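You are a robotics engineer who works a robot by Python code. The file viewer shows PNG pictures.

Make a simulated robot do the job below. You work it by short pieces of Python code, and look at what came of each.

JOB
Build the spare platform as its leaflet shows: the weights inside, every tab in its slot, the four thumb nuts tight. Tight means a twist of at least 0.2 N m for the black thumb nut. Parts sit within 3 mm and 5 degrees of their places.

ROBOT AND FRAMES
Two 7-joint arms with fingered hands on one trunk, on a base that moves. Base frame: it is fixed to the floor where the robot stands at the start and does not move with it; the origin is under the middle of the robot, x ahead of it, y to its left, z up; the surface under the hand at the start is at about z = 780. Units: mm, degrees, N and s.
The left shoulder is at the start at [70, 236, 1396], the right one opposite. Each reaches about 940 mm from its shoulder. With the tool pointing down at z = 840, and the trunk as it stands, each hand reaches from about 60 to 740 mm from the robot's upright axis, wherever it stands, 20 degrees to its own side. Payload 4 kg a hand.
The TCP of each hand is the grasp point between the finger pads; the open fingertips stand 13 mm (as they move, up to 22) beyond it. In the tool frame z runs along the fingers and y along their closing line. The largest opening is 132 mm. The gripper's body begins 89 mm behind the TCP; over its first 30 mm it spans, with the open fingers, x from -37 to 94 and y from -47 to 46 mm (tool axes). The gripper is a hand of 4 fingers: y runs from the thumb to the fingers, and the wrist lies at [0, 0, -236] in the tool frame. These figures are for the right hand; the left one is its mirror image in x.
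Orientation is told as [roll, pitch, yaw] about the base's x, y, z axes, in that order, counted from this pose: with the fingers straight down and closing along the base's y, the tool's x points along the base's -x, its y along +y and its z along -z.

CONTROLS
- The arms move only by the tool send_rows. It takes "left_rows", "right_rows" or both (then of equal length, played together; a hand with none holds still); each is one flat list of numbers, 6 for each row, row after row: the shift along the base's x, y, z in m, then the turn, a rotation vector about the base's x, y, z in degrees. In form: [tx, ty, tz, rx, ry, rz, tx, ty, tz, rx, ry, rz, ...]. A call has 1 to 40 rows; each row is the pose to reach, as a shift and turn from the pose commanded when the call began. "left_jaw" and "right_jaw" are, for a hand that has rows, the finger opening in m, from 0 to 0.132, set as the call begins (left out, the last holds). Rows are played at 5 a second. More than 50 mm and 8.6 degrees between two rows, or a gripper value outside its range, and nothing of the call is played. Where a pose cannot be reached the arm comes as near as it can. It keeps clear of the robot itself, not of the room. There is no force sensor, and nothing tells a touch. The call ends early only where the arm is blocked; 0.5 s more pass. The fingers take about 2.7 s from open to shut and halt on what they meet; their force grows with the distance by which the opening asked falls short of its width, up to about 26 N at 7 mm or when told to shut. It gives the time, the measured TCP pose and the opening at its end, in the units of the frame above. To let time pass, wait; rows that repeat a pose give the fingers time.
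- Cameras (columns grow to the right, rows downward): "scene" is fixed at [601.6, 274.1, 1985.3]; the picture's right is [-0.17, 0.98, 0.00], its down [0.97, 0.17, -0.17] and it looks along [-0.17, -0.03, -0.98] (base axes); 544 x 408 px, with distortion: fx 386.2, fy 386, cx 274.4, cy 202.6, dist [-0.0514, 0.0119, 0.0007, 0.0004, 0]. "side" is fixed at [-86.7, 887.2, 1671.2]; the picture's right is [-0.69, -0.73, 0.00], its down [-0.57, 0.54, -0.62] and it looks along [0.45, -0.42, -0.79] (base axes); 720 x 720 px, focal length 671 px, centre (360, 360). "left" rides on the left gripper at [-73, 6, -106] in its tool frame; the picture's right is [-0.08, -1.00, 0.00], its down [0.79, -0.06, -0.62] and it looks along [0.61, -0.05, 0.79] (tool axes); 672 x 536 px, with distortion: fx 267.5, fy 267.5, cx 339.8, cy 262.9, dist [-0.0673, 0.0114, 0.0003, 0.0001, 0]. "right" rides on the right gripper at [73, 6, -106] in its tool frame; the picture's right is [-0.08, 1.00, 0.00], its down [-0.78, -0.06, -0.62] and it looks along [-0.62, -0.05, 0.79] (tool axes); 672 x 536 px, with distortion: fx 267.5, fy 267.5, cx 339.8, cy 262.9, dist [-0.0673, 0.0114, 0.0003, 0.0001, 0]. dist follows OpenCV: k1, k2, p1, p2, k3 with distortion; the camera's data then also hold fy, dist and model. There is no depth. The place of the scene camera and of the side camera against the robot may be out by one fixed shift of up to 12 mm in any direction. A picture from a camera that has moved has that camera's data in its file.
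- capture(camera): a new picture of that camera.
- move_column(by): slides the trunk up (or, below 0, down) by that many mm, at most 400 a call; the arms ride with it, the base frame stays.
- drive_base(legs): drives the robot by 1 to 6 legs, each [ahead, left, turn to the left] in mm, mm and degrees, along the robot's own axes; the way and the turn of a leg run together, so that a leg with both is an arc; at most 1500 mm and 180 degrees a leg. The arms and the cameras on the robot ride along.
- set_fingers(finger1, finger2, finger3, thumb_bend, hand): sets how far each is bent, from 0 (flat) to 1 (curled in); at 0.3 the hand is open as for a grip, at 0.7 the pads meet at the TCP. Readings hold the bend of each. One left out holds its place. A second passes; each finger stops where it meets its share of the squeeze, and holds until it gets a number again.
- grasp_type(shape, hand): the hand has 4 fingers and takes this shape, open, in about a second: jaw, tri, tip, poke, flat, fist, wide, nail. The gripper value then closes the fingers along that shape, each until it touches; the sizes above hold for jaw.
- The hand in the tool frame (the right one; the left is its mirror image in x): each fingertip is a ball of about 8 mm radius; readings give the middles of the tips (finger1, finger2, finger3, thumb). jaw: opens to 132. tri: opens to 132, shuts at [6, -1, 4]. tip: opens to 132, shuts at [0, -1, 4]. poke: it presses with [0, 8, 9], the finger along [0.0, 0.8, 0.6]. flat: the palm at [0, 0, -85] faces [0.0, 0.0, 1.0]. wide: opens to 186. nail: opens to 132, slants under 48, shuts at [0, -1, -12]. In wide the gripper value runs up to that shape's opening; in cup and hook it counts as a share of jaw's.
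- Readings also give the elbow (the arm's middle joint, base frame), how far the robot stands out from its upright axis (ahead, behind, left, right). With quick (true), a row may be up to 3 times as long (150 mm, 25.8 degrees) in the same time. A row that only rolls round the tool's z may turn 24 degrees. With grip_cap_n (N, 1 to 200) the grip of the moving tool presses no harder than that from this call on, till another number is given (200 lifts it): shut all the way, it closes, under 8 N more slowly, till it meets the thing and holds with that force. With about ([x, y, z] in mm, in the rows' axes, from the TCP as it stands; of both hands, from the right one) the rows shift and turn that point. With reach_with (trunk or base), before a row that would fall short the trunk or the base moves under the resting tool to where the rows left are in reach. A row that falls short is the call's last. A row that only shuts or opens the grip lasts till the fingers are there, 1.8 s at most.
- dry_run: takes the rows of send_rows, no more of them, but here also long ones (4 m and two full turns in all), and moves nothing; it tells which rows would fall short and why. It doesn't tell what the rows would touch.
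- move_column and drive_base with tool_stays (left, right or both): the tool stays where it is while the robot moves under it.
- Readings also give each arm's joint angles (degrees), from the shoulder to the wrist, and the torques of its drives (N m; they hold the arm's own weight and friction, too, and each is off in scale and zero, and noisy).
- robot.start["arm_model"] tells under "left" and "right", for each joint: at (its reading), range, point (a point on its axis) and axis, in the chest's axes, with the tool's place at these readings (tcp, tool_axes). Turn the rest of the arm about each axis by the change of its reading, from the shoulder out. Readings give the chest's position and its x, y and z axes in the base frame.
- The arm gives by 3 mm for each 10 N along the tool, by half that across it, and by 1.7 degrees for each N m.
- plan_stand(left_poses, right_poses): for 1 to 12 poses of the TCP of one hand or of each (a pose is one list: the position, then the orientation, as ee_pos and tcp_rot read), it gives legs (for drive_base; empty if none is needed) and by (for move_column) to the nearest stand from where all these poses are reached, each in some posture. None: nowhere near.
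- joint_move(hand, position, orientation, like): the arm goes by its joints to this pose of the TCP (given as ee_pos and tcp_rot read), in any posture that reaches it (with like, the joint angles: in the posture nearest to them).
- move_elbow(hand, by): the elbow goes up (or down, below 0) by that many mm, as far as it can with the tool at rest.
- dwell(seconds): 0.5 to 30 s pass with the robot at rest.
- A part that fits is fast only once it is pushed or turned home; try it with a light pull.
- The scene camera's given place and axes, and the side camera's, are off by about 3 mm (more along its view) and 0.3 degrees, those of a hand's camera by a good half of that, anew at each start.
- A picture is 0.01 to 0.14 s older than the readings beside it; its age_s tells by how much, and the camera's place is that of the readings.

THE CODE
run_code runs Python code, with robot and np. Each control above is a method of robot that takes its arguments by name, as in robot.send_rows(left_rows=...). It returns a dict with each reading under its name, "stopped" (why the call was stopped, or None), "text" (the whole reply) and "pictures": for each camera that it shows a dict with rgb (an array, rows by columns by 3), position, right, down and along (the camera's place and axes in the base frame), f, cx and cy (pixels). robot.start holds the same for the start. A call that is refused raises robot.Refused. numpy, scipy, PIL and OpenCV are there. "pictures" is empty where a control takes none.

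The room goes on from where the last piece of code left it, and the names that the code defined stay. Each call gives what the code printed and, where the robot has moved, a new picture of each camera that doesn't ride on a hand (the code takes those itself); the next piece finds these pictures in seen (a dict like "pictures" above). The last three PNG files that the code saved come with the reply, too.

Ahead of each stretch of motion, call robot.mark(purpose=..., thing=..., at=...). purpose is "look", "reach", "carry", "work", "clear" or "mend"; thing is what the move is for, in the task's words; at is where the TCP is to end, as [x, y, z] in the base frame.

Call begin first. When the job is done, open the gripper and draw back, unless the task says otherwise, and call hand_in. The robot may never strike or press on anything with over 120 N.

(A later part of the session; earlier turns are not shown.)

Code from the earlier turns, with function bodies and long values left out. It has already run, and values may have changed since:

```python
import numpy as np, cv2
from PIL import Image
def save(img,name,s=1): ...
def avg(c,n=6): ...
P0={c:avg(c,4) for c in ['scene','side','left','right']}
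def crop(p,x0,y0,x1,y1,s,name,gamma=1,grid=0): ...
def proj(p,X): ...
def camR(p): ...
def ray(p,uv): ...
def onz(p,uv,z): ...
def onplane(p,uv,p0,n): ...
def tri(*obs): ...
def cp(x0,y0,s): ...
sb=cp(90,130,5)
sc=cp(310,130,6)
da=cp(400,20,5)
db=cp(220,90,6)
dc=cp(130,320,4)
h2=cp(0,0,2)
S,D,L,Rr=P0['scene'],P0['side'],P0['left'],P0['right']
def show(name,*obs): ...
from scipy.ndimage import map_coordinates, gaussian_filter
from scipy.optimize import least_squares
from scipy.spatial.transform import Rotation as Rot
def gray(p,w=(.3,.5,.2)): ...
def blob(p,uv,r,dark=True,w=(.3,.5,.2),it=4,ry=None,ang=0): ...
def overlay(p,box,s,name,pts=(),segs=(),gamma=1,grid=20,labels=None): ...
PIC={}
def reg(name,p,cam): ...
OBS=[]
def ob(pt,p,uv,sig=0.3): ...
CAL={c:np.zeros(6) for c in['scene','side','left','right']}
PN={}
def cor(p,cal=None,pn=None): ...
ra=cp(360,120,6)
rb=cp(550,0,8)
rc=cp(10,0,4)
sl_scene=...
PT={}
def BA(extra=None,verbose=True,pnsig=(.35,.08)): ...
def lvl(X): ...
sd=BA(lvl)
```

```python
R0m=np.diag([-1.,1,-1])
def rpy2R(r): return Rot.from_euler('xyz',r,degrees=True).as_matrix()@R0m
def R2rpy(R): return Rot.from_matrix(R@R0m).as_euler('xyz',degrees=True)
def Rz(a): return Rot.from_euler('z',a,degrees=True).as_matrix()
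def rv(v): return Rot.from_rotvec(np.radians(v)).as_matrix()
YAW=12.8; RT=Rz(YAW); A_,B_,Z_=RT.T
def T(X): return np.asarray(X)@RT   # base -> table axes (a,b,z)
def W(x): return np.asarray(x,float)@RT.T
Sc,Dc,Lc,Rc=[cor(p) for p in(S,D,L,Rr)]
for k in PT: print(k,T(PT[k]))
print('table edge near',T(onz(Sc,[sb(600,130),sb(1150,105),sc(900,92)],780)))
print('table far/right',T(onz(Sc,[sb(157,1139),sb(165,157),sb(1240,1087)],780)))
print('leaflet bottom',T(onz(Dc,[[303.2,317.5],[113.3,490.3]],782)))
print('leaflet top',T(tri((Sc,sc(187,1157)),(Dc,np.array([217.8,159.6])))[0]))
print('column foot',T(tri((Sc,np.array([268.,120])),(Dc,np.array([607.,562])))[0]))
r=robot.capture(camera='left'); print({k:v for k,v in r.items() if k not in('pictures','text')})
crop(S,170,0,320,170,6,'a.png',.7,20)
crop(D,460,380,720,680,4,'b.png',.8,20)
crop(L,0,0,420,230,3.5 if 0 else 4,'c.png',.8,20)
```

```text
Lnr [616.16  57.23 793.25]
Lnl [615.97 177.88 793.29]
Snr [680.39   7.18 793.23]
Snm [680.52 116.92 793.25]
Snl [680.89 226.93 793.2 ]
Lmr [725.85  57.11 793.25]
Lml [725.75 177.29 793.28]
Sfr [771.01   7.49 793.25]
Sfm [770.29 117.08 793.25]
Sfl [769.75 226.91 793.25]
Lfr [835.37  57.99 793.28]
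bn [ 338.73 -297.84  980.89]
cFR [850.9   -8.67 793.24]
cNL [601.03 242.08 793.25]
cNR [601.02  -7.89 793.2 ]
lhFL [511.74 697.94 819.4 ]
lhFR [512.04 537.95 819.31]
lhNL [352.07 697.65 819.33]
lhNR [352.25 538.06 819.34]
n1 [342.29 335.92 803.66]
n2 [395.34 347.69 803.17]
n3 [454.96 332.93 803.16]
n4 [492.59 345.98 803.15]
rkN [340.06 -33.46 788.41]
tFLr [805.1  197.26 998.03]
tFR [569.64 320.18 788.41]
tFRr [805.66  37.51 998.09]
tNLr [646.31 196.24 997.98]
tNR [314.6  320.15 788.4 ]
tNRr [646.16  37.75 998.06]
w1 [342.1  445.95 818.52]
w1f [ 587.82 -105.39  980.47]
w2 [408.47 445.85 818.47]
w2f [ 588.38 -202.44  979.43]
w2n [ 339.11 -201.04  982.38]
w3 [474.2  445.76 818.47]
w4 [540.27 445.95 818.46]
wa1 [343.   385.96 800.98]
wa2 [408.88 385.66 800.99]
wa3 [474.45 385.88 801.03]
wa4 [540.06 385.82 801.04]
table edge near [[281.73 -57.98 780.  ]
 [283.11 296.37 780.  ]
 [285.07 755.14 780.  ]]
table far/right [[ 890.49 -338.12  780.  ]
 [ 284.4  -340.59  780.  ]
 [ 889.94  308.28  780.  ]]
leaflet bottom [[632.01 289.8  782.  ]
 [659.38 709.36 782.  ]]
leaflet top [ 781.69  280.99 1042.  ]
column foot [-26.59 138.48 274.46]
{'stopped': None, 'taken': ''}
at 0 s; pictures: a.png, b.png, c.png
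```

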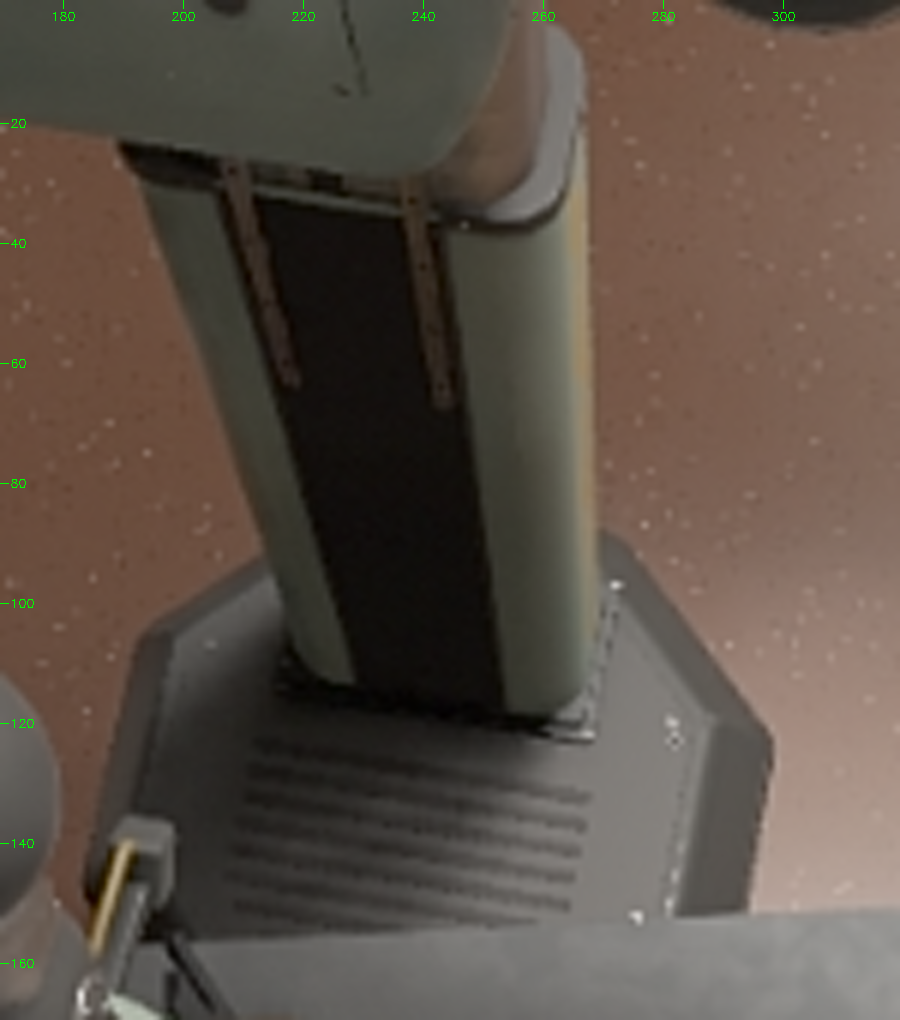

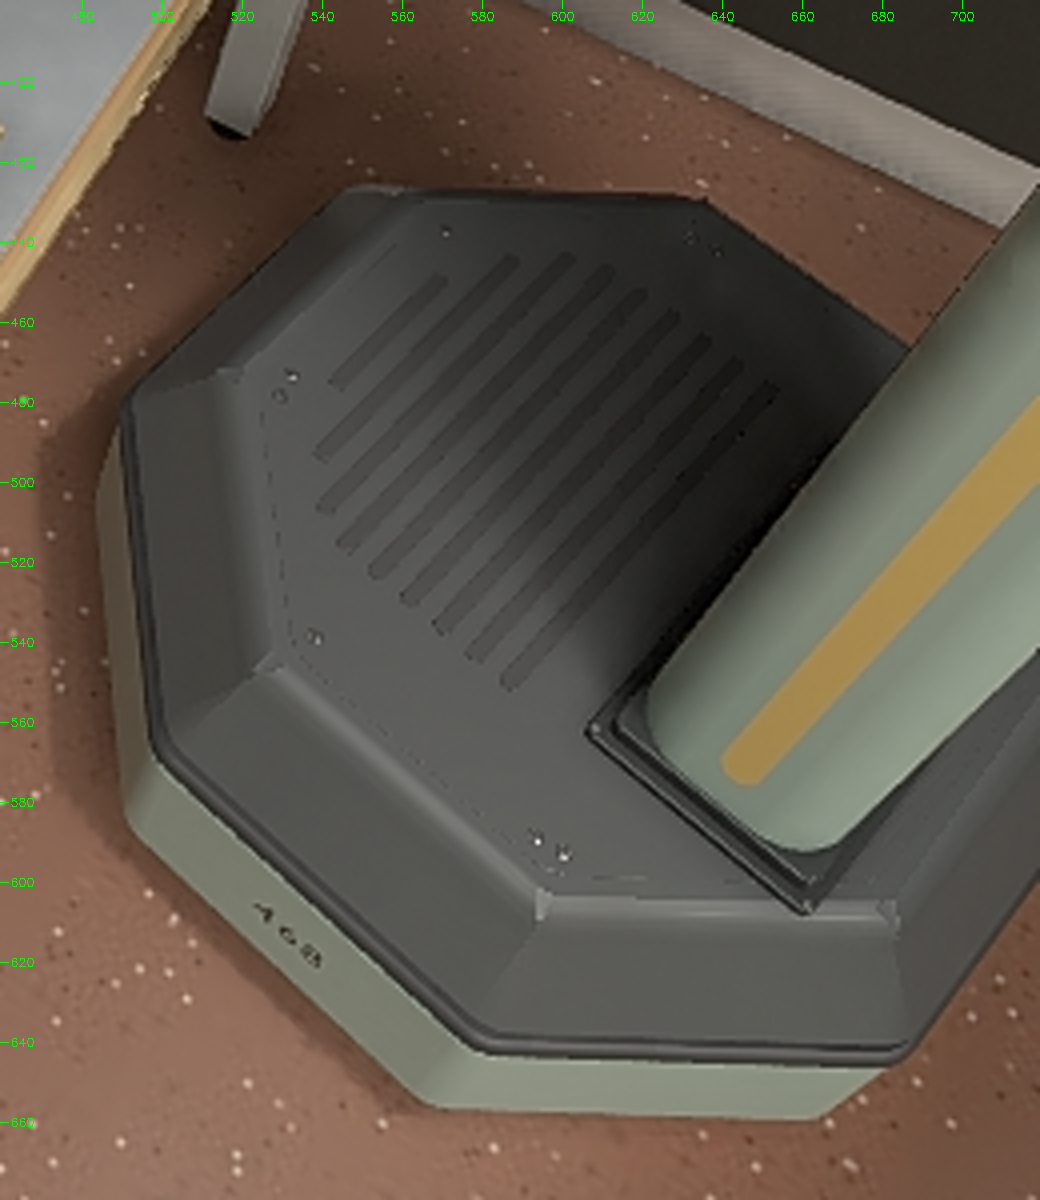

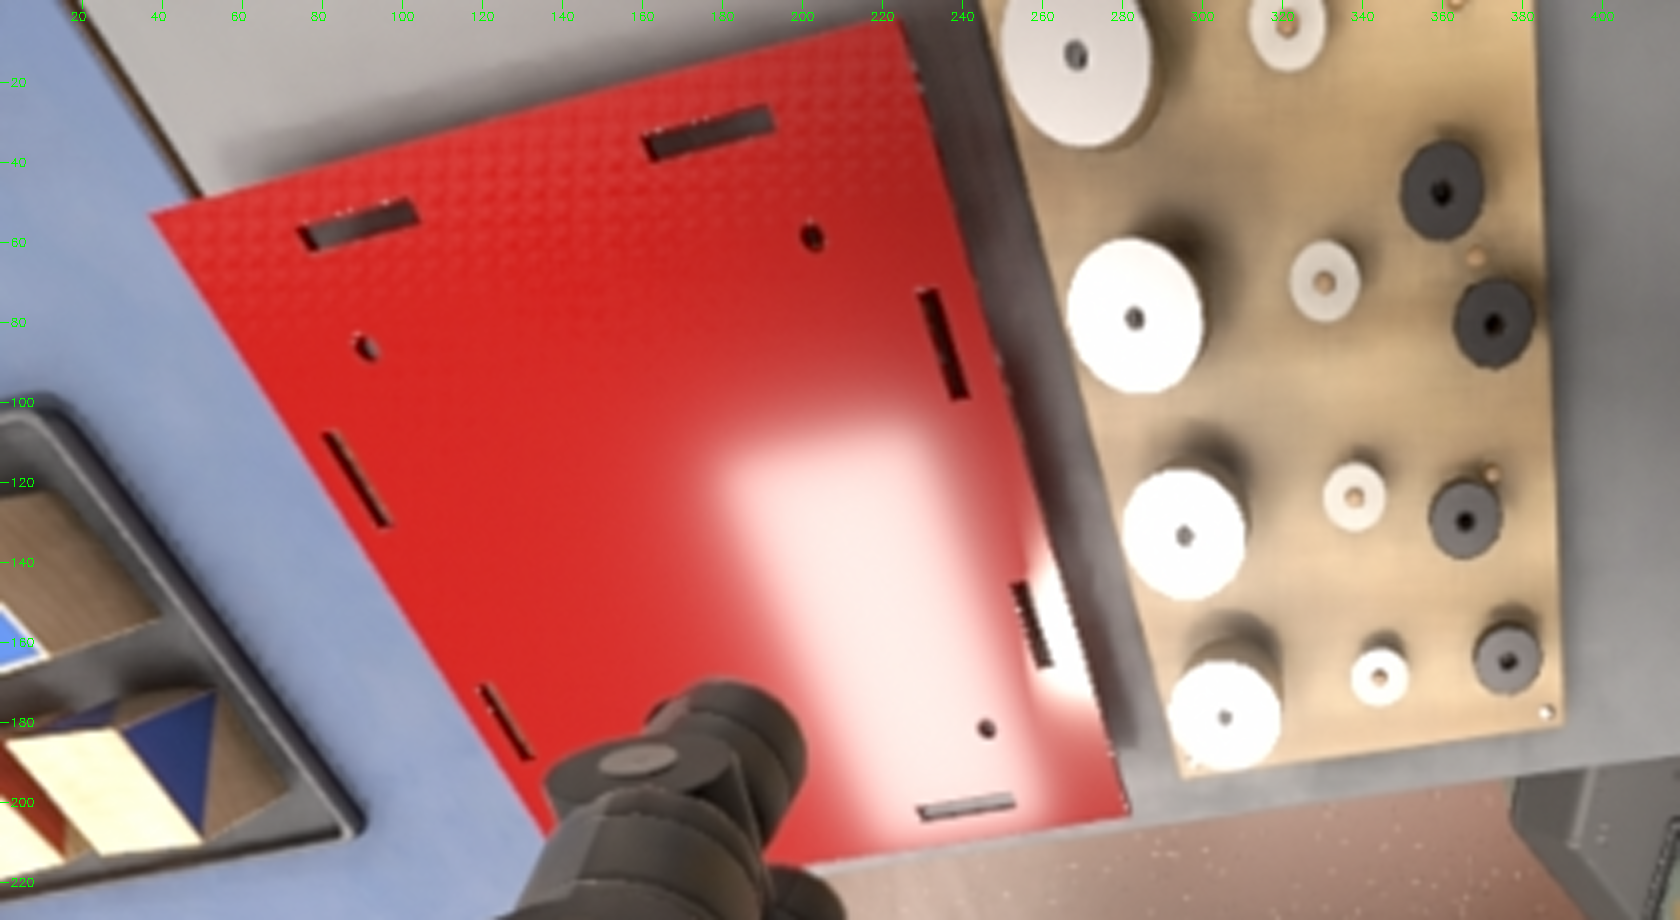

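```python
AM=robot.start['arm_model']
def fk(h,q,full=False):
    m=AM[h]; R=np.eye(3); t=np.zeros(3); pts=[]; axs=[]
    for i in range(7):
        p=np.array(m['point'][i]); a=np.array(m['axis'][i]); a=a/np.linalg.norm(a)
        pts.append(R@p+t); axs.append(R@a)
        Ri=Rot.from_rotvec(a*np.radians(q[i]-m['at'][i])).as_matrix()
        t=t+R@(p-Ri@p); R=R@Ri
    X=R@np.array(m['tcp'])+t; Rt=R@np.array(m['tool_axes']).T
    return (X,Rt,np.array(pts),np.array(axs)) if full else (X,Rt)
def ik(h,X,R,q0,it=60,cen=0.15):
    q=np.array(q0,float); rg=np.array(AM[h]['range']); mid=rg.mean(1); half=(rg[:,1]-rg[:,0])/2
    for k in range(it):
        x,r,pts,axs=fk(h,q,True)
        e=np.r_[(X-x)/300,Rot.from_matrix(R@r.T).as_rotvec()]
        J=np.vstack([np.cross(axs,x-pts).T/300,axs.T])
        Jp=J.T@np.linalg.inv(J@J.T+1e-3*np.eye(6))
        u=(q-mid)/half; g=-cen*u**5/half*100*(k<it-8); g[6]*=0.1
        dq=Jp@e+(np.eye(7)-Jp@J)@g
        dq*=min(1,.3/np.abs(dq).max())
        q=np.clip(q+np.degrees(dq),rg[:,0]+1,rg[:,1]-1)
    x,r=fk(h,q)
    return q,np.linalg.norm(X-x),np.degrees(Rot.from_matrix(R@r.T).magnitude())
def Rdown(yaw): return Rz(YAW+yaw)@R0m            # yaw in table frame
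def Rtilt(h,dyaw,th):
    # fingers lean toward table heading dyaw by th, camera on the near (wrist) side
    return Rz(YAW+dyaw)@rv([0,-th,0])@Rz(180 if h=='left' else 0)@R0m
def test(stand,poses,hd=0,dz=0,verbose=True):
    Rb=Rz(YAW+hd); o=W([stand[0],stand[1],1396+dz]); worst=0
    qs={h:np.array(AM[h]['at']) for h in AM}
    for n,h,x,R in poses:
        best=None
        for j7 in(qs[h][6],-90,90):
            q0=qs[h].copy(); q0[6]=j7
            q,e,er=ik(h,Rb.T@(W(x)-o),Rb.T@R,q0)
            if best is None or e+er<best[1]+best[2]-.5: best=(q,e,er)
            if e+er<1: break
        q,e,er=best
        el=T(Rb@fk(h,q,True)[2][3]+o)
        if verbose: print(f'{n:10s}{h:6s}',np.round(q),round(e,1),round(er,1),'elbow',np.round(el))
poses=[('w1','left',(342,446,812),Rtilt('left',0,33)),('w4','left',(540,446,812),Rtilt('left',0,33)),
('FLtop','left',(806,197,1030),Rtilt('left',45,33)),('FLbot','left',(806,197,817),Rtilt('left',45,33)),
('FRtop','left',(806,37,1030),Rtilt('left',-45,33)),('FRbot','left',(806,37,817),Rtilt('left',-45,33)),
('NRbot','left',(646,37,817),Rtilt('left',0,33)),
('nutFR','left',(806,37,1000),Rdown(180)),('nutNL','left',(646,197,1000),Rdown(180)),('wa1','left',(343,386,800),Rdown(180)),
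('lidL','left',(432,750,815),Rdown(180)),('lidL2','left',(726,250,1030),Rdown(180)),
('lidR','right',(432,485,815),Rdown(0)),('lidR2','right',(726,-15,1030),Rdown(0)),
('rack1','right',(463,-57,960),Rdown(0)),('rack6','right',(463,-298,960),Rdown(0)),('rack6up','right',(463,-298,1180),Rdown(0)),('rack1up','right',(463,-57,1180),Rdown(0)),
('farup','right',(836,117,1180),Rdown(90)),('far','right',(836,117,950),Rdown(90)),('leftup','right',(726,227,1180),Rdown(0))]
for st in[(170,170),(220,140)]:
    print(st); test(st,poses)
```

```text
(170, 170)
w1        left   [-20.  62. -82. 121.  61. -34. -51.] 0.0 0.0 elbow [ 175.  696. 1218.]
w4        left   [  2.  62. -67. 116.  16. -49. -22.] 0.0 0.0 elbow [ 256.  697. 1212.]
FLtop     left   [-65. 146.  60.  94. -80. -13. 145.] 325.3 42.2 elbow [ 517.  574. 1512.]
FLbot     left   [ 46.  -7. -67.  39. -24. -73.  35.] 0.0 0.0 elbow [ 489.  334. 1167.]
FRtop     left   [-65. 146.  57.  98. -30. -15.  41.] 311.5 28.6 elbow [ 518.  575. 1511.]
FRbot     left   [-65. 146.  41.  98.  -7. -31.  35.] 498.8 42.0 elbow [ 517.  579. 1503.]
NRbot     left   [ 38.  -0. -88.  74. -18. -74.  16.] 0.0 0.0 elbow [ 451.  371. 1124.]
nutFR     left   [-65. 146.  59.  80. -54.  16.  88.] 397.7 43.6 elbow [ 518.  574. 1511.]
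nutNL     left   [-65. 146.  57. 108. -56.   5.  92.] 179.0 23.6 elbow [ 518.  575. 1511.]
wa1       left   [  1.  55. -60. 124. -59. -60.  36.] 0.0 0.0 elbow [ 255.  672. 1176.]
lidL      left   [  9.  86. -61.  92. -38.  -5.   2.] 0.0 0.0 elbow [ 259.  748. 1352.]
lidL2     left   [-65. 146.  55.  94. -58.  14.  77.] 153.8 19.7 elbow [ 518.  575. 1510.]
lidR      right  [ 19. -22. -65.  45. -33. -81.  12.] 159.0 11.2 elbow [ 353.   89. 1107.]
lidR2     right  [ 103.   28. -121.   92.  -65.   11.   63.] 0.0 0.0 elbow [ 550. -210. 1454.]
rack1     right  [  89.   51. -121.  139.  -68.  -24.   83.] 0.0 0.0 elbow [ 477. -320. 1377.]
rack6     right  [ 69.  95. -96. 123. -66. -13.  25.] 0.0 0.0 elbow [ 236. -417. 1391.]
rack6up   right  [ 24. 122. -25. 134. -71.  22.  34.] 0.0 0.0 elbow [ 192. -372. 1562.]
rack1up   right  [ 137.   56. -115.  143.  -74.   25.   95.] 66.5 10.3 elbow [ 395. -339. 1547.]
farup     right  [ 115.   -7. -137.   51.  -65.   50.  -32.] 0.0 0.0 elbow [ 556.   -8. 1520.]
far       right  [  86.  -10. -134.   32.  -60.   33.  -38.] 0.0 0.0 elbow [ 572.   14. 1351.]
leftup    right  [ 120.   -7. -122.   74.  -63.   39.   81.] 0.0 0.0 elbow [ 539.    1. 1555.]
(220, 140)
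w1        left   [-26.  65. -84. 118.  64. -27. -48.] 0.0 0.0 elbow [ 212.  675. 1239.]
w4        left   [  2.  69. -78. 118.  27. -44. -24.] 0.0 0.0 elbow [ 299.  686. 1244.]
FLtop     left   [-65. 146.  60. 103. -82. -15. 149.] 275.2 38.5 elbow [ 567.  544. 1512.]
FLbot     left   [ 40.   4. -66.  59. -38. -81.  49.] 0.0 0.0 elbow [ 522.  366. 1140.]
FRtop     left   [-65. 146.  56. 106. -31. -19.  42.] 257.2 24.8 elbow [ 568.  545. 1510.]
FRbot     left   [-65. 146.  39. 104.  -5. -35.  33.] 458.3 39.7 elbow [ 567.  550. 1502.]
NRbot     left   [ 38.   5. -93.  85. -26. -78.  29.] 0.0 0.0 elbow [ 502.  374. 1123.]
nutFR     left   [-65. 146.  60.  87. -55.  13.  90.] 342.2 39.2 elbow [ 567.  544. 1512.]
nutNL     left   [-65. 146.  56. 117. -56.   1.  96.] 139.2 19.6 elbow [ 568.  545. 1510.]
wa1       left   [-10.  64. -62. 128. -33. -60.  17.] 0.0 0.0 elbow [ 271.  674. 1222.]
lidL      left   [ 11.  91. -73.  92. -28.  -0.   1.] 0.0 0.0 elbow [ 300.  721. 1377.]
lidL2     left   [-65. 146.  54. 105. -57.  10.  80.] 100.9 13.8 elbow [ 568.  545. 1509.]
lidR      right  [ 14. -22. -71.  45. -24. -83.   9.] 197.7 13.9 elbow [ 375.   60. 1098.]
lidR2     right  [ 105.   28. -121.  103.  -64.    7.   73.] 0.0 0.0 elbow [ 598. -240. 1461.]
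rack1     right  [  89.   40. -126.  143.  -67.  -30.   99.] 15.0 2.1 elbow [ 568. -302. 1373.]
rack6     right  [ 62. 100. -95. 133. -62. -18.  28.] 0.0 0.0 elbow [ 261. -446. 1405.]
rack6up   right  [ 31. 130. -32. 143. -65.  23.  39.] 18.3 2.5 elbow [ 200. -377. 1587.]
rack1up   right  [ 136.   55. -105.  143.  -71.   30.  109.] 128.3 19.3 elbow [ 449. -364. 1553.]
farup     right  [ 118.   -2. -128.   67.  -65.   41.  -22.] 0.0 0.0 elbow [ 600.  -62. 1544.]
far       right  [  88.   -3. -119.   51.  -65.   16.  -32.] 0.0 0.0 elbow [ 631.  -55. 1367.]
leftup    right  [ 122.   -8. -118.   82.  -62.   36.   91.] 0.0 0.0 elbow [ 581.  -23. 1566.]
at 0 s; pictures: none, as the robot has not moved
```

```python
def rodr(a,t):
    K=np.array([[0,-a[2],a[1]],[a[2],0,-a[0]],[-a[1],a[0],0]]); t=np.asarray(t)[...,None,None]
    return np.eye(3)+np.sin(t)*K+(1-np.cos(t))*(K@K)
def fkb(h,Q):
    m=AM[h]; n=len(Q); R=np.tile(np.eye(3),(n,1,1)); t=np.zeros((n,3)); pts=[]; axs=[]
    for i in range(7):
        p=np.array(m['point'][i]); a=np.array(m['axis'][i]); a=a/np.linalg.norm(a)
        pts.append(R@p+t); axs.append(R@a)
        Ri=rodr(a,np.radians(Q[:,i]-m['at'][i]))
        t=t+np.einsum('nij,nj->ni',R,p-Ri@p); R=R@Ri
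    return R@np.array(m['tcp'])+t,R@np.array(m['tool_axes']).T,np.stack(pts,1),np.stack(axs,1)
rng=np.random.default_rng(0)
def ikall(h,X,R,n=60,it=40,Q=None):
    rg=np.array(AM[h]['range'])
    if Q is None:
        Q=rng.uniform([0,0,-130,40,-70,-50,-120],[120,110,-20,130,30,50,120],(n,7))
    for k in range(it):
        x,r,pts,axs=fkb(h,Q)
        e=np.c_[(X-x)/300,Rot.from_matrix(R@r.transpose(0,2,1)).as_rotvec()]
        J=np.concatenate([np.cross(axs,x[:,None]-pts)/300,axs],2).transpose(0,2,1)
        dq=np.einsum('nji,nj->ni',J,np.linalg.solve(J@J.transpose(0,2,1)+2e-3*np.eye(6),e[...,None])[...,0])
        dq*=np.minimum(1,.4/np.abs(dq).max(1))[:,None]
        Q=np.clip(Q+np.degrees(dq),rg[:,0],rg[:,1])
    x,r,pts,axs=fkb(h,Q)
    err=np.linalg.norm(X-x,axis=1)+5*np.degrees(Rot.from_matrix(R@r.transpose(0,2,1)).magnitude())
    mar=np.minimum(Q-rg[:,0],rg[:,1]-Q)[:,:6].min(1)
    return Q,err,mar,pts
def test(stand,poses,hd=0,dz=0,verbose=True):
    Rb=Rz(YAW+hd); o=W([stand[0],stand[1],1396+dz]); out=[]
    for n,h,x,R in poses:
        Q,err,mar,pts=ikall(h,Rb.T@(W(x)-o),Rb.T@R)
        sc_=np.where(err<2,mar,-err); i=sc_.argmax(); out.append(sc_[i])
        if verbose: print(f'{n:10s}{h:6s}',np.round(Q[i]),'margin',round(sc_[i]),'elbow',np.round(T(Rb@pts[i,3]+o)))
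    return np.array(out)
print([p[0] for p in poses])
for st in[(120,50),(150,100),(150,170),(200,170),(150,250),(200,330),(150,400)]:
    print(st,np.round(test(st,poses,verbose=False)).astype(int))
```

```text
['w1', 'w4', 'FLtop', 'FLbot', 'FRtop', 'FRbot', 'NRbot', 'nutFR', 'nutNL', 'wa1', 'lidL', 'lidL2', 'lidR', 'lidR2', 'rack1', 'rack6', 'rack6up', 'rack1up', 'farup', 'far', 'leftup']
(120, 50) [  29   39   14   28   41   31   40    8   23   26   43   12 -428   21   18   17    5    7  -36  -42 -139]
(150, 100) [  26   32   13   25   39   29   34    4   22   22   46   19 -280   23   11   16    4  -29    0    5    0]
(150, 170) [  23   30   10   13   29   16   22 -108   24   21   46   20 -201   19    9   21   13  -57    4    7   14]
(200, 170) [  24   26    4   21   32   25   24  -37   24   18   49   21 -165   21    1   18    6 -164   17   21   18]
(150, 250) [  22   30   10  -34   15  -26    7 -199   20   24   43   19    2   19   10   34   20  -37   12   18   21]
(200, 330) [  10   31    1  -67    4 -208 -147 -291   11   25   30   16   18   17    9   40   19  -58   15   23   18]
(150, 400) [  16   39 -306 -284 -276 -255 -397 -377  -84   23   30  -68   19   18   22   40   19   11    9   22   10]
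at 0 s; pictures: none, as the robot has not moved
```

```python
def edges(p,X,Tn,rng=3,wid=1.0,pol=None,ch=None):
    uv=proj(p,X); t=proj(p,X+0.05*Tn)-uv; t/=np.linalg.norm(t,axis=1,keepdims=True)+1e-12; n=np.c_[-t[:,1],t[:,0]]
    s=np.arange(-rng-1.5,rng+1.51,.25); img=np.asarray(p['rgb'],float)
    if ch is not None: img=(img@np.array(ch))[...,None]
    pr=0
    for k in(-1,-.5,0,.5,1):
        q=uv[:,None]+s[None,:,None]*n[:,None]+k*wid*t[:,None]
        pr=pr+np.stack([map_coordinates(img[...,c],[q[...,1],q[...,0]],order=1,mode='nearest') for c in range(img.shape[2])],-1)/5
    g=gaussian_filter(pr,(0,2.5,0),order=(0,1,0),mode='nearest')*4
    G=np.linalg.norm(g,axis=2)/np.sqrt(img.shape[2]) if pol is None else np.clip(g.mean(2)*np.reshape(pol,(-1,1)),0,None)
    pk=(G[:,1:-1]>=G[:,:-2])&(G[:,1:-1]>G[:,2:])&(np.abs(s[1:-1])<=rng)
    scv=np.where(pk,G[:,1:-1]*np.exp(-.5*(s[1:-1]/(rng*.8))**2),0); i=scv.argmax(1)+1; k=np.arange(len(X))
    a,b,c=G[k,i-1],G[k,i],G[k,i+1]; d=s[i]+.25*np.clip(.5*(a-c)/(a-2*b+c-1e-9),-1,1)
    H,Wd=img.shape[:2]; ok=(scv.max(1)>0)&(uv[:,0]>3)&(uv[:,1]>3)&(uv[:,0]<Wd-4)&(uv[:,1]<H-4)&((X-p['position'])@p['along']>10)
    return uv+d[:,None]*n,n,np.where(ok,b,0)
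def efit(model,x0,pics,sig,rngs=(5,3,2,1.5),thr=4,verbose=True,px=.4):
    # model(x,p)->(X,T[,pol]); sig: prior sigmas
    x0=np.array(x0,float); x=x0.copy(); sig=np.array(sig,float)
    for rg in rngs:
        M=[]
        for p in pics:
            m=model(x,p); e,n,st=edges(p,m[0],m[1],rg,pol=m[2] if len(m)>2 else None); ok=st>thr
            if 'mask' in p: ok&=~p['mask'][np.clip(e[:,1].round().astype(int),0,p['mask'].shape[0]-1),np.clip(e[:,0].round().astype(int),0,p['mask'].shape[1]-1)]
            M.append((e,n,ok,np.minimum(1,st/15)))
        def f(x):
            return np.concatenate([(((proj(p,model(x,p)[0])-e)*n).sum(1)*w)[ok]/px for p,(e,n,ok,w) in zip(pics,M)]+[(x-x0)/sig])
        s=least_squares(f,x,loss='cauchy',f_scale=1.5 if rg<=2 else rg,x_scale=np.minimum(sig,1)); x=s.x
    global LASTM; LASTM=M
    sdv=np.sqrt(np.diag(np.linalg.pinv(s.jac.T@s.jac)))
    if verbose: print('fit',x,'+-',sdv,'n',[int(m[2].sum()) for m in M],'med px',round(np.median(np.abs(s.fun[:-len(x)]))*px,2))
    return x
def circ(c,r,n=48,R=np.eye(3),a0=0,a1=360):
    a=np.radians(np.linspace(a0,a1,n,endpoint=False))
    return np.asarray(c)+r*np.c_[np.cos(a),np.sin(a),0*a]@R.T, np.c_[-np.sin(a),np.cos(a),0*a]@R.T
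for k in['w1','w2','w3','wa1','wa2','wa3','n1','n2','n3','n4']:
    z=PT[k][2]; r0={'w':22,'wa':12,'n':13}[k[:-1]]
    x=efit(lambda x,p:circ([x[0],x[1],z],x[2]),[*PT[k][:2],r0],[Lc],[2,2,2],rngs=(2,1.5),verbose=False); print(k,T([x[0],x[1],z]),x[2])
pp=[('gpick','right',(463,-155,960),Rdown(0)),('gup','right',(530,-155,1190),Rdown(0)),('b1up','right',(560,-57,1190),Rdown(0)),('b1','right',(463,-57,960),Rdown(0)),('b1+','right',(463,-57,1040),Rdown(0)),('blup','right',(500,-298,1190),Rdown(0)),
('farup','right',(836,117,1190),Rdown(90)),('far','right',(836,117,950),Rdown(90)),('nearup','right',(616,117,1190),Rdown(90)),('leftup','right',(726,227,1190),Rdown(0)),('left','right',(726,227,950),Rdown(0)),
('w1','left',(342,446,812),Rtilt('left',45,33)),('FLtop','left',(806,197,1030),Rtilt('left',45,33)),('FLbot','left',(806,197,817),Rtilt('left',45,33)),
('FRtop','left',(806,37,1030),Rtilt('left',-45,33)),('FRbot','left',(806,37,817),Rtilt('left',-45,33)),('NRbot','left',(646,37,817),Rtilt('left',-30,33)),('NLbot','left',(646,197,817),Rtilt('left',30,33))]
print([p[0] for p in pp])
for st in[(150,130),(150,160),(170,140)]:
  for dz in(0,60):
    print(st,dz,np.round(test(st,pp,dz=dz,verbose=False)).astype(int))
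```

```text
w1 [342.04 446.11 818.52] 21.779093128961392
w2 [408.15 446.06 818.47] 21.5489530993349
w3 [474.23 445.91 818.47] 21.22739597489886
wa1 [342.6  385.84 800.98] 11.08558982658911
wa2 [408.58 385.88 800.99] 10.942471870172094
wa3 [474.4  385.76 801.03] 10.962909953289824
n1 [342.2  335.87 803.66] 12.939680561264922
n2 [394.96 347.69 803.17] 12.88893978571987
n3 [455.45 332.68 803.16] 13.475449777876493
n4 [492.94 345.68 803.15] 13.271791176248277
['gpick', 'gup', 'b1up', 'b1', 'b1+', 'blup', 'farup', 'far', 'nearup', 'leftup', 'left', 'w1', 'FLtop', 'FLbot', 'FRtop', 'FRbot', 'NRbot', 'NLbot']
(150, 130) 0 [ 9  9 15 10  1 14  0 10 26  5  3 22 10 21 35 24 38 32]
(150, 130) 60 [17  9 15 17  7 13  1 -4 21  7  4 19 18 -6 34  8 34 38]
(150, 160) 0 [11 10  5  9  0 17  1  6 17 12 11 20 10 15 31 19 33 31]
(150, 160) 60 [ 18  10  14  17   6  17   8   8  21  13   9  26  19 -20  30 -10  30  34]
(170, 140) 0 [  7   5  11   6 -31  12  10   9  23  11  10  20   8  22  35  26  38  29]
(170, 140) 60 [15  5 10 14  4 12 13  5 26 12  7 21 15 12 35 16 34 37]
at 0 s; pictures: none, as the robot has not moved
```

```python
tg=W([160,145,0]); v=Rz(-YAW/2)@tg/np.sinc(np.radians(YAW/2)/np.pi)
robot.mark(purpose='reach',thing='weights',at=[float(c) for c in W([473,609,1110])])
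r=robot.drive_base(legs=[[float(v[0]),float(v[1]),YAW]])
print(tg); print(r['text'])
LAST=r
NP=[0]
def shot(cam,name=None,n=3):
    ps=[robot.capture(camera=cam)['pictures'][cam] for _ in range(n)]
    p=dict(ps[-1]); p['rgb']=np.mean([q['rgb'].astype(float) for q in ps],0)
    if name is None: NP[0]+=1; name=cam[0].upper()+'_'+str(NP[0])
    if cam in('left','right'):
        p['tcp']=np.array(LAST[cam+'_ee_pos']); p['Rt']=rpy2R(LAST[cam+'_tcp_rot']); p['tips']=np.array(LAST[cam+'_fingertips'])
    return reg(name,p,cam)
for p in(L,Rr):
    h=p['cam']; p['tcp']=np.array(robot.start[h+'_ee_pos']); p['Rt']=rpy2R(robot.start[h+'_tcp_rot']); p['tips']=np.array(robot.start[h+'_fingertips'])
L1=shot('left','L1'); R1=shot('right','R1')
for p in(L,L1,Rr,R1): print(p['name'],(p['position']-p['tcp'])@p['Rt'],(camR(p)@p['Rt']).ravel()*100)
names=list(PT); Xs=np.array([PT[k] for k in names])
overlay(L1,(0,0,672,536),2,'a.png',proj(cor(L1),Xs),labels=names); overlay(R1,(0,0,672,536),2,'b.png',proj(cor(R1),Xs),labels=names)
```

```text
[123.9  176.84   0.  ]
time: 5.2
left_ee_pos: [325.8, 568.8, 1110.0]
left_tcp_rot: [0.0, 0.1, 5.7]
left_gripper_width: 132.1
left_shape: jaw
left_bend: [0.3, 0.3, 0.3, 0.3]
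left_fingertips: [[-23.2, 73.3, 5.4], [-0.1, 74.4, 5.2], [23.7, 74.4, 5.4], [-0.2, -76.6, 4.1]]
left_joint angles: [14.4, 115.0, -26.5, 132.3, -65.9, 10.9, -144.3]
left_joint torques: [5.47, 13.35, 6.84, -1.63, 0.02, -0.06, -0.03]
left_elbow: [66.4, 633.9, 1534.5]
right_ee_pos: [530.0, 194.3, 1148.7]
right_tcp_rot: [-0.2, 0.2, 5.6]
right_gripper_width: 131.8
right_shape: jaw
right_bend: [0.3, 0.3, 0.3, 0.3]
right_fingertips: [[22.6, 73.6, 5.5], [-0.5, 74.0, 4.8], [-22.9, 73.8, 4.8], [-0.2, -74.6, 3.9]]
right_joint angles: [118.0, -2.1, -112.5, 92.3, -65.4, 27.0, 94.7]
right_joint torques: [18.91, 6.06, 6.34, -2.38, -0.02, 0.1, -0.03]
right_elbow: [459.8, -79.5, 1550.3]
trunk travel left (down, up): [-875.0, 65.0]
robot x, y, heading: [57.4, 73.7, 5.5]
stands out: [525.0, 288.0, 641.0, 297.0]
chest position: [63.4, 78.4, 1395.7]
chest axes: [[0.9952, 0.0982, -0.0027], [-0.0982, 0.9952, -0.0021], [0.0025, 0.0024, 1.0]]
stopped in leg 1: the robot was blocked (the scanner: something stands in the base's way); the commanded pose is now the measured one
L0 [ -75.12    5.62 -105.44] [ -7.75 -99.7    0.13  78.57  -6.18 -61.56  61.38  -4.67  78.81]
L1 [ -74.52    5.41 -105.73] [ -7.63 -99.71  -0.26  78.4   -5.83 -61.8   61.61  -4.92  78.61]
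R0 [  72.89    7.91 -106.89] [ -7.63  99.71   0.09 -78.38  -5.94 -61.82 -61.63  -4.79  78.6 ]
R1 [  70.62    6.72 -106.78] [ -7.75  99.7    0.03 -78.49  -6.08 -61.67 -61.48  -4.8   78.72]
at 5 s; pictures: scene, side, a.png, b.png
```

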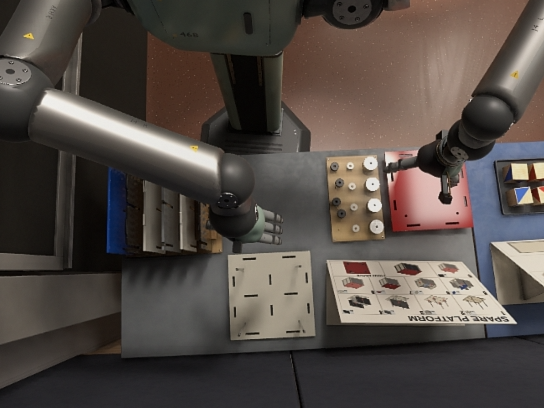

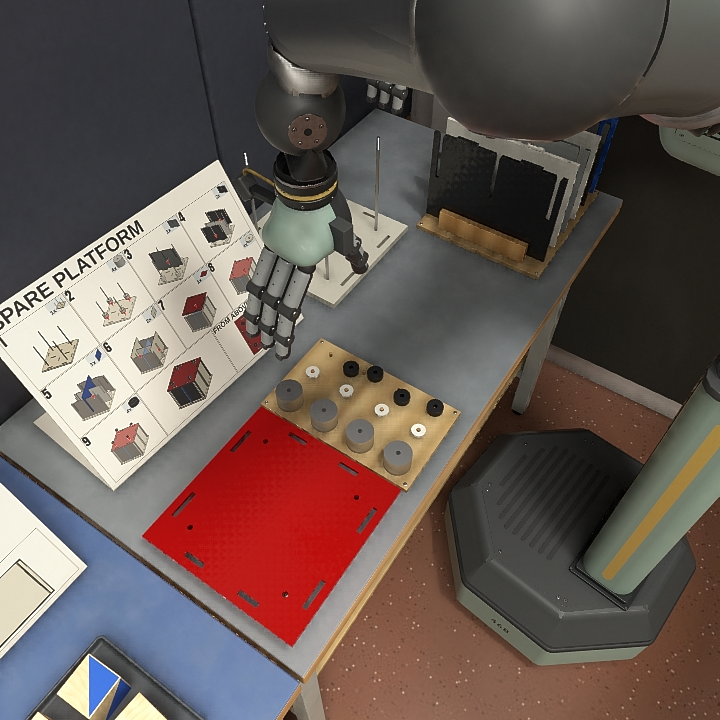

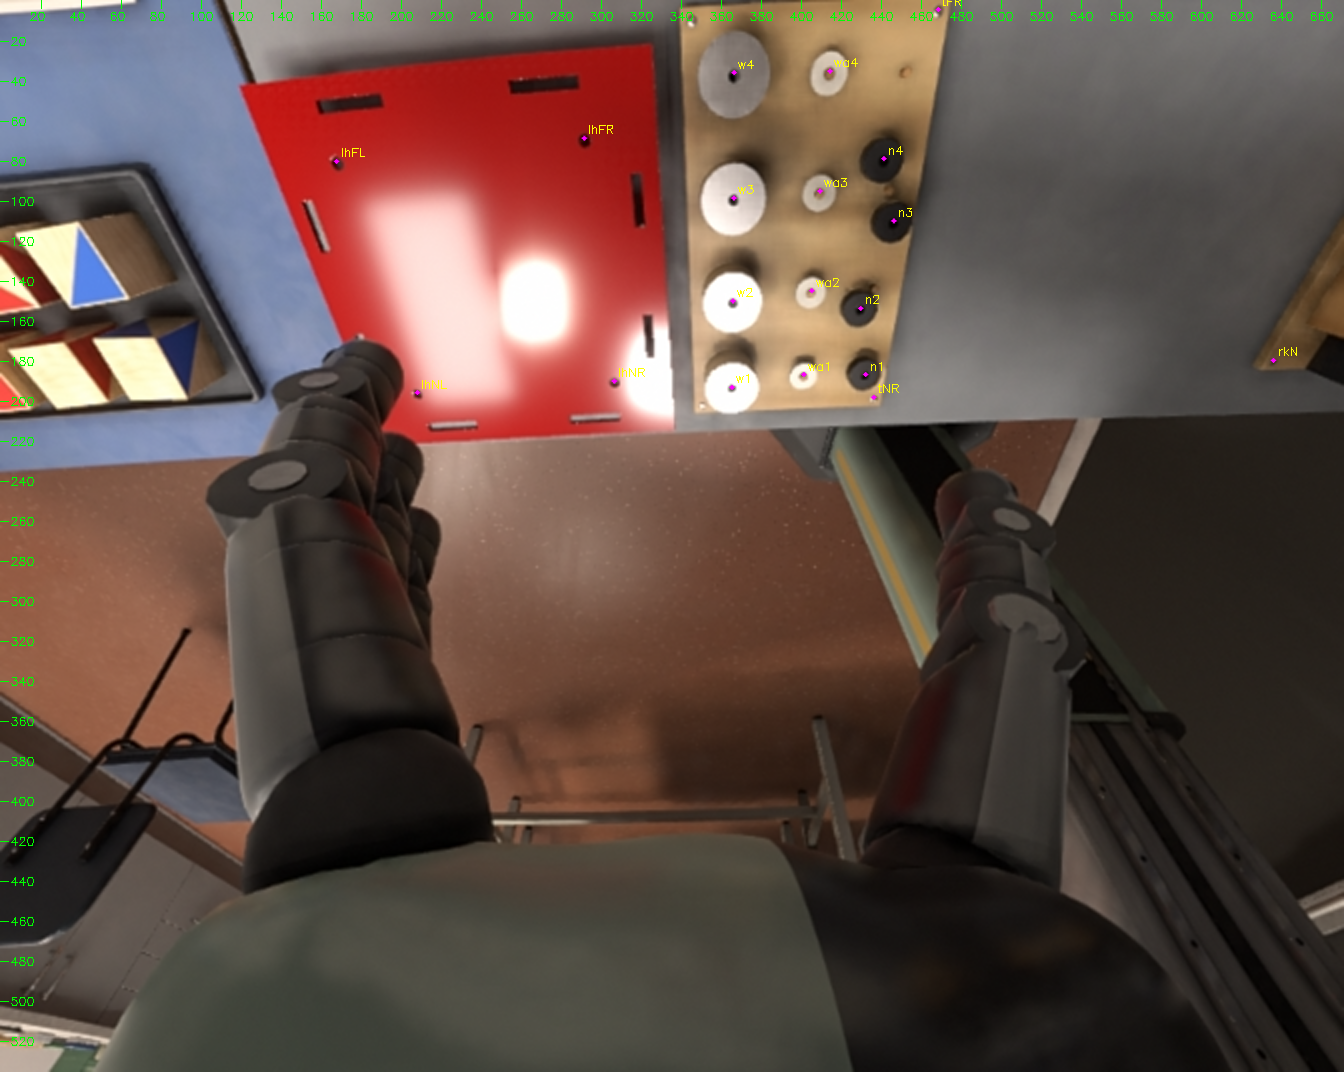

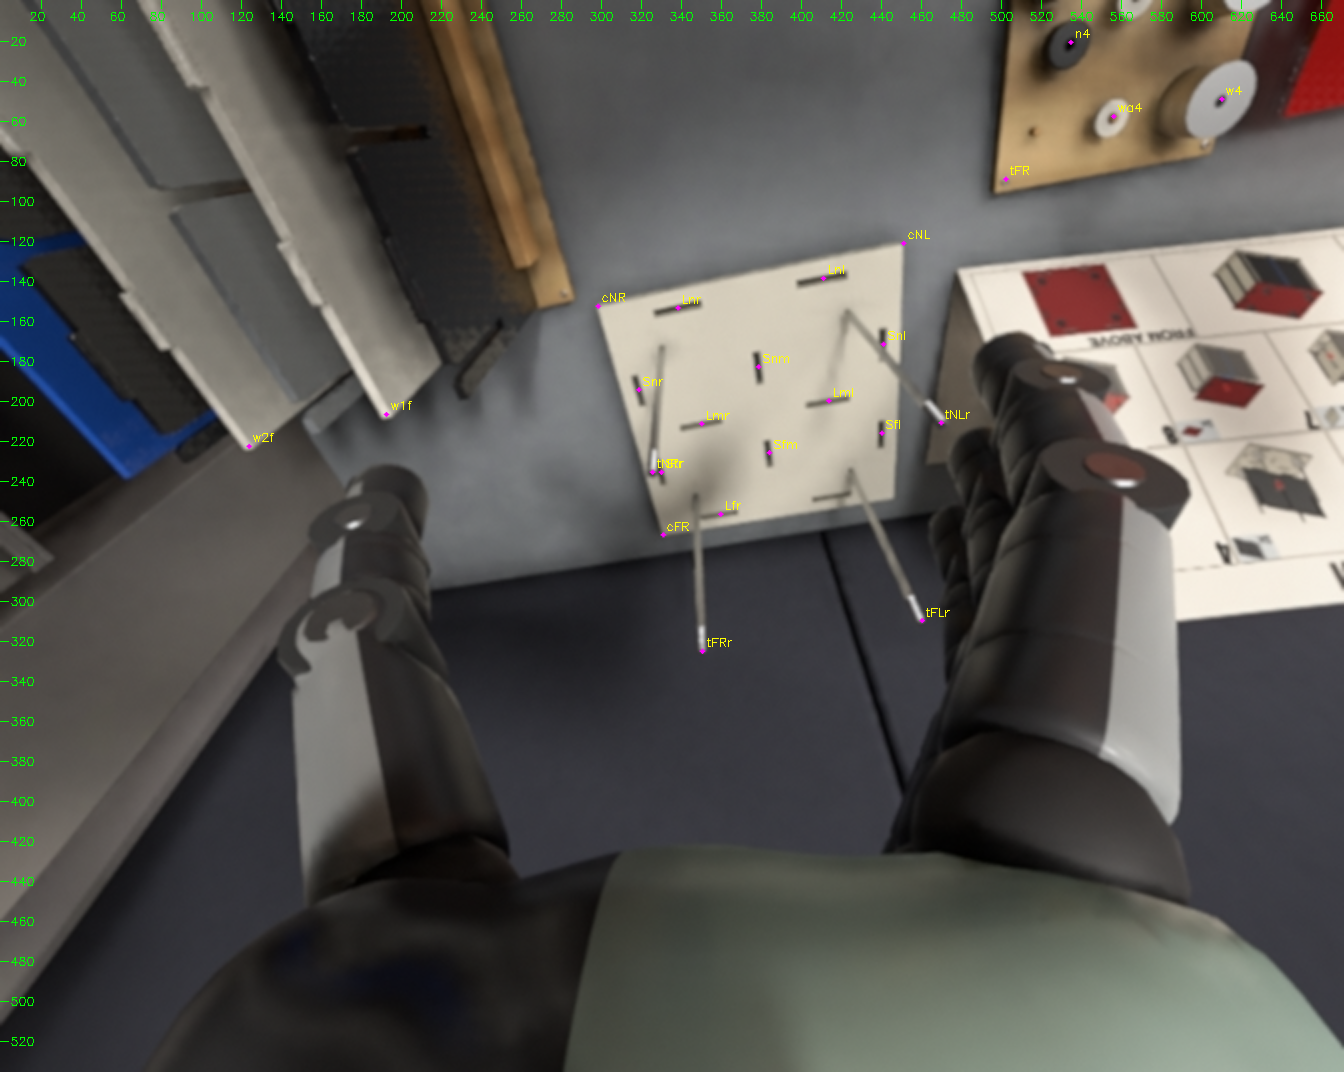

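```python
D1=shot('side','D1'); S1=shot('scene','S1')
crop(D1,270,260,720,720,3,'a.png',.55,20)
crop(S1,90,60,520,200,3,'b.png',.55,20)
Dc=cor(D1)
print('leg foot',T(onz(Dc,[[517,412]],0)))
print('base front',T(onz(Dc,[[450,490],[447,520],[497,433]],200)))
def pose2(h,x,R): return [float(v) for v in W(x)]+[float(v) for v in R2rpy(R)]
print(robot.plan_stand(left_poses=[pose2('left',p[2],p[3]) for p in pp if p[1]=='left'])['text'])
print(robot.plan_stand(right_poses=[pose2('right',p[2],p[3]) for p in pp if p[1]=='right'])['text'])
```

```text
leg foot [[ 340.9  -292.52    0.  ]]
base front [[349.29 142.87 200.  ]
 [317.44 214.27 200.  ]
 [328.13 -64.23 200.  ]]
legs: [[0.0, -150.0, 0.0], [0.0, 0.0, -15.0]]
by: -200.0
legs: [[-75.0, 75.0, 0.0], [0.0, 0.0, 60.0]]
by: 0.0
at 5 s; pictures: scene, side, a.png, b.png
```

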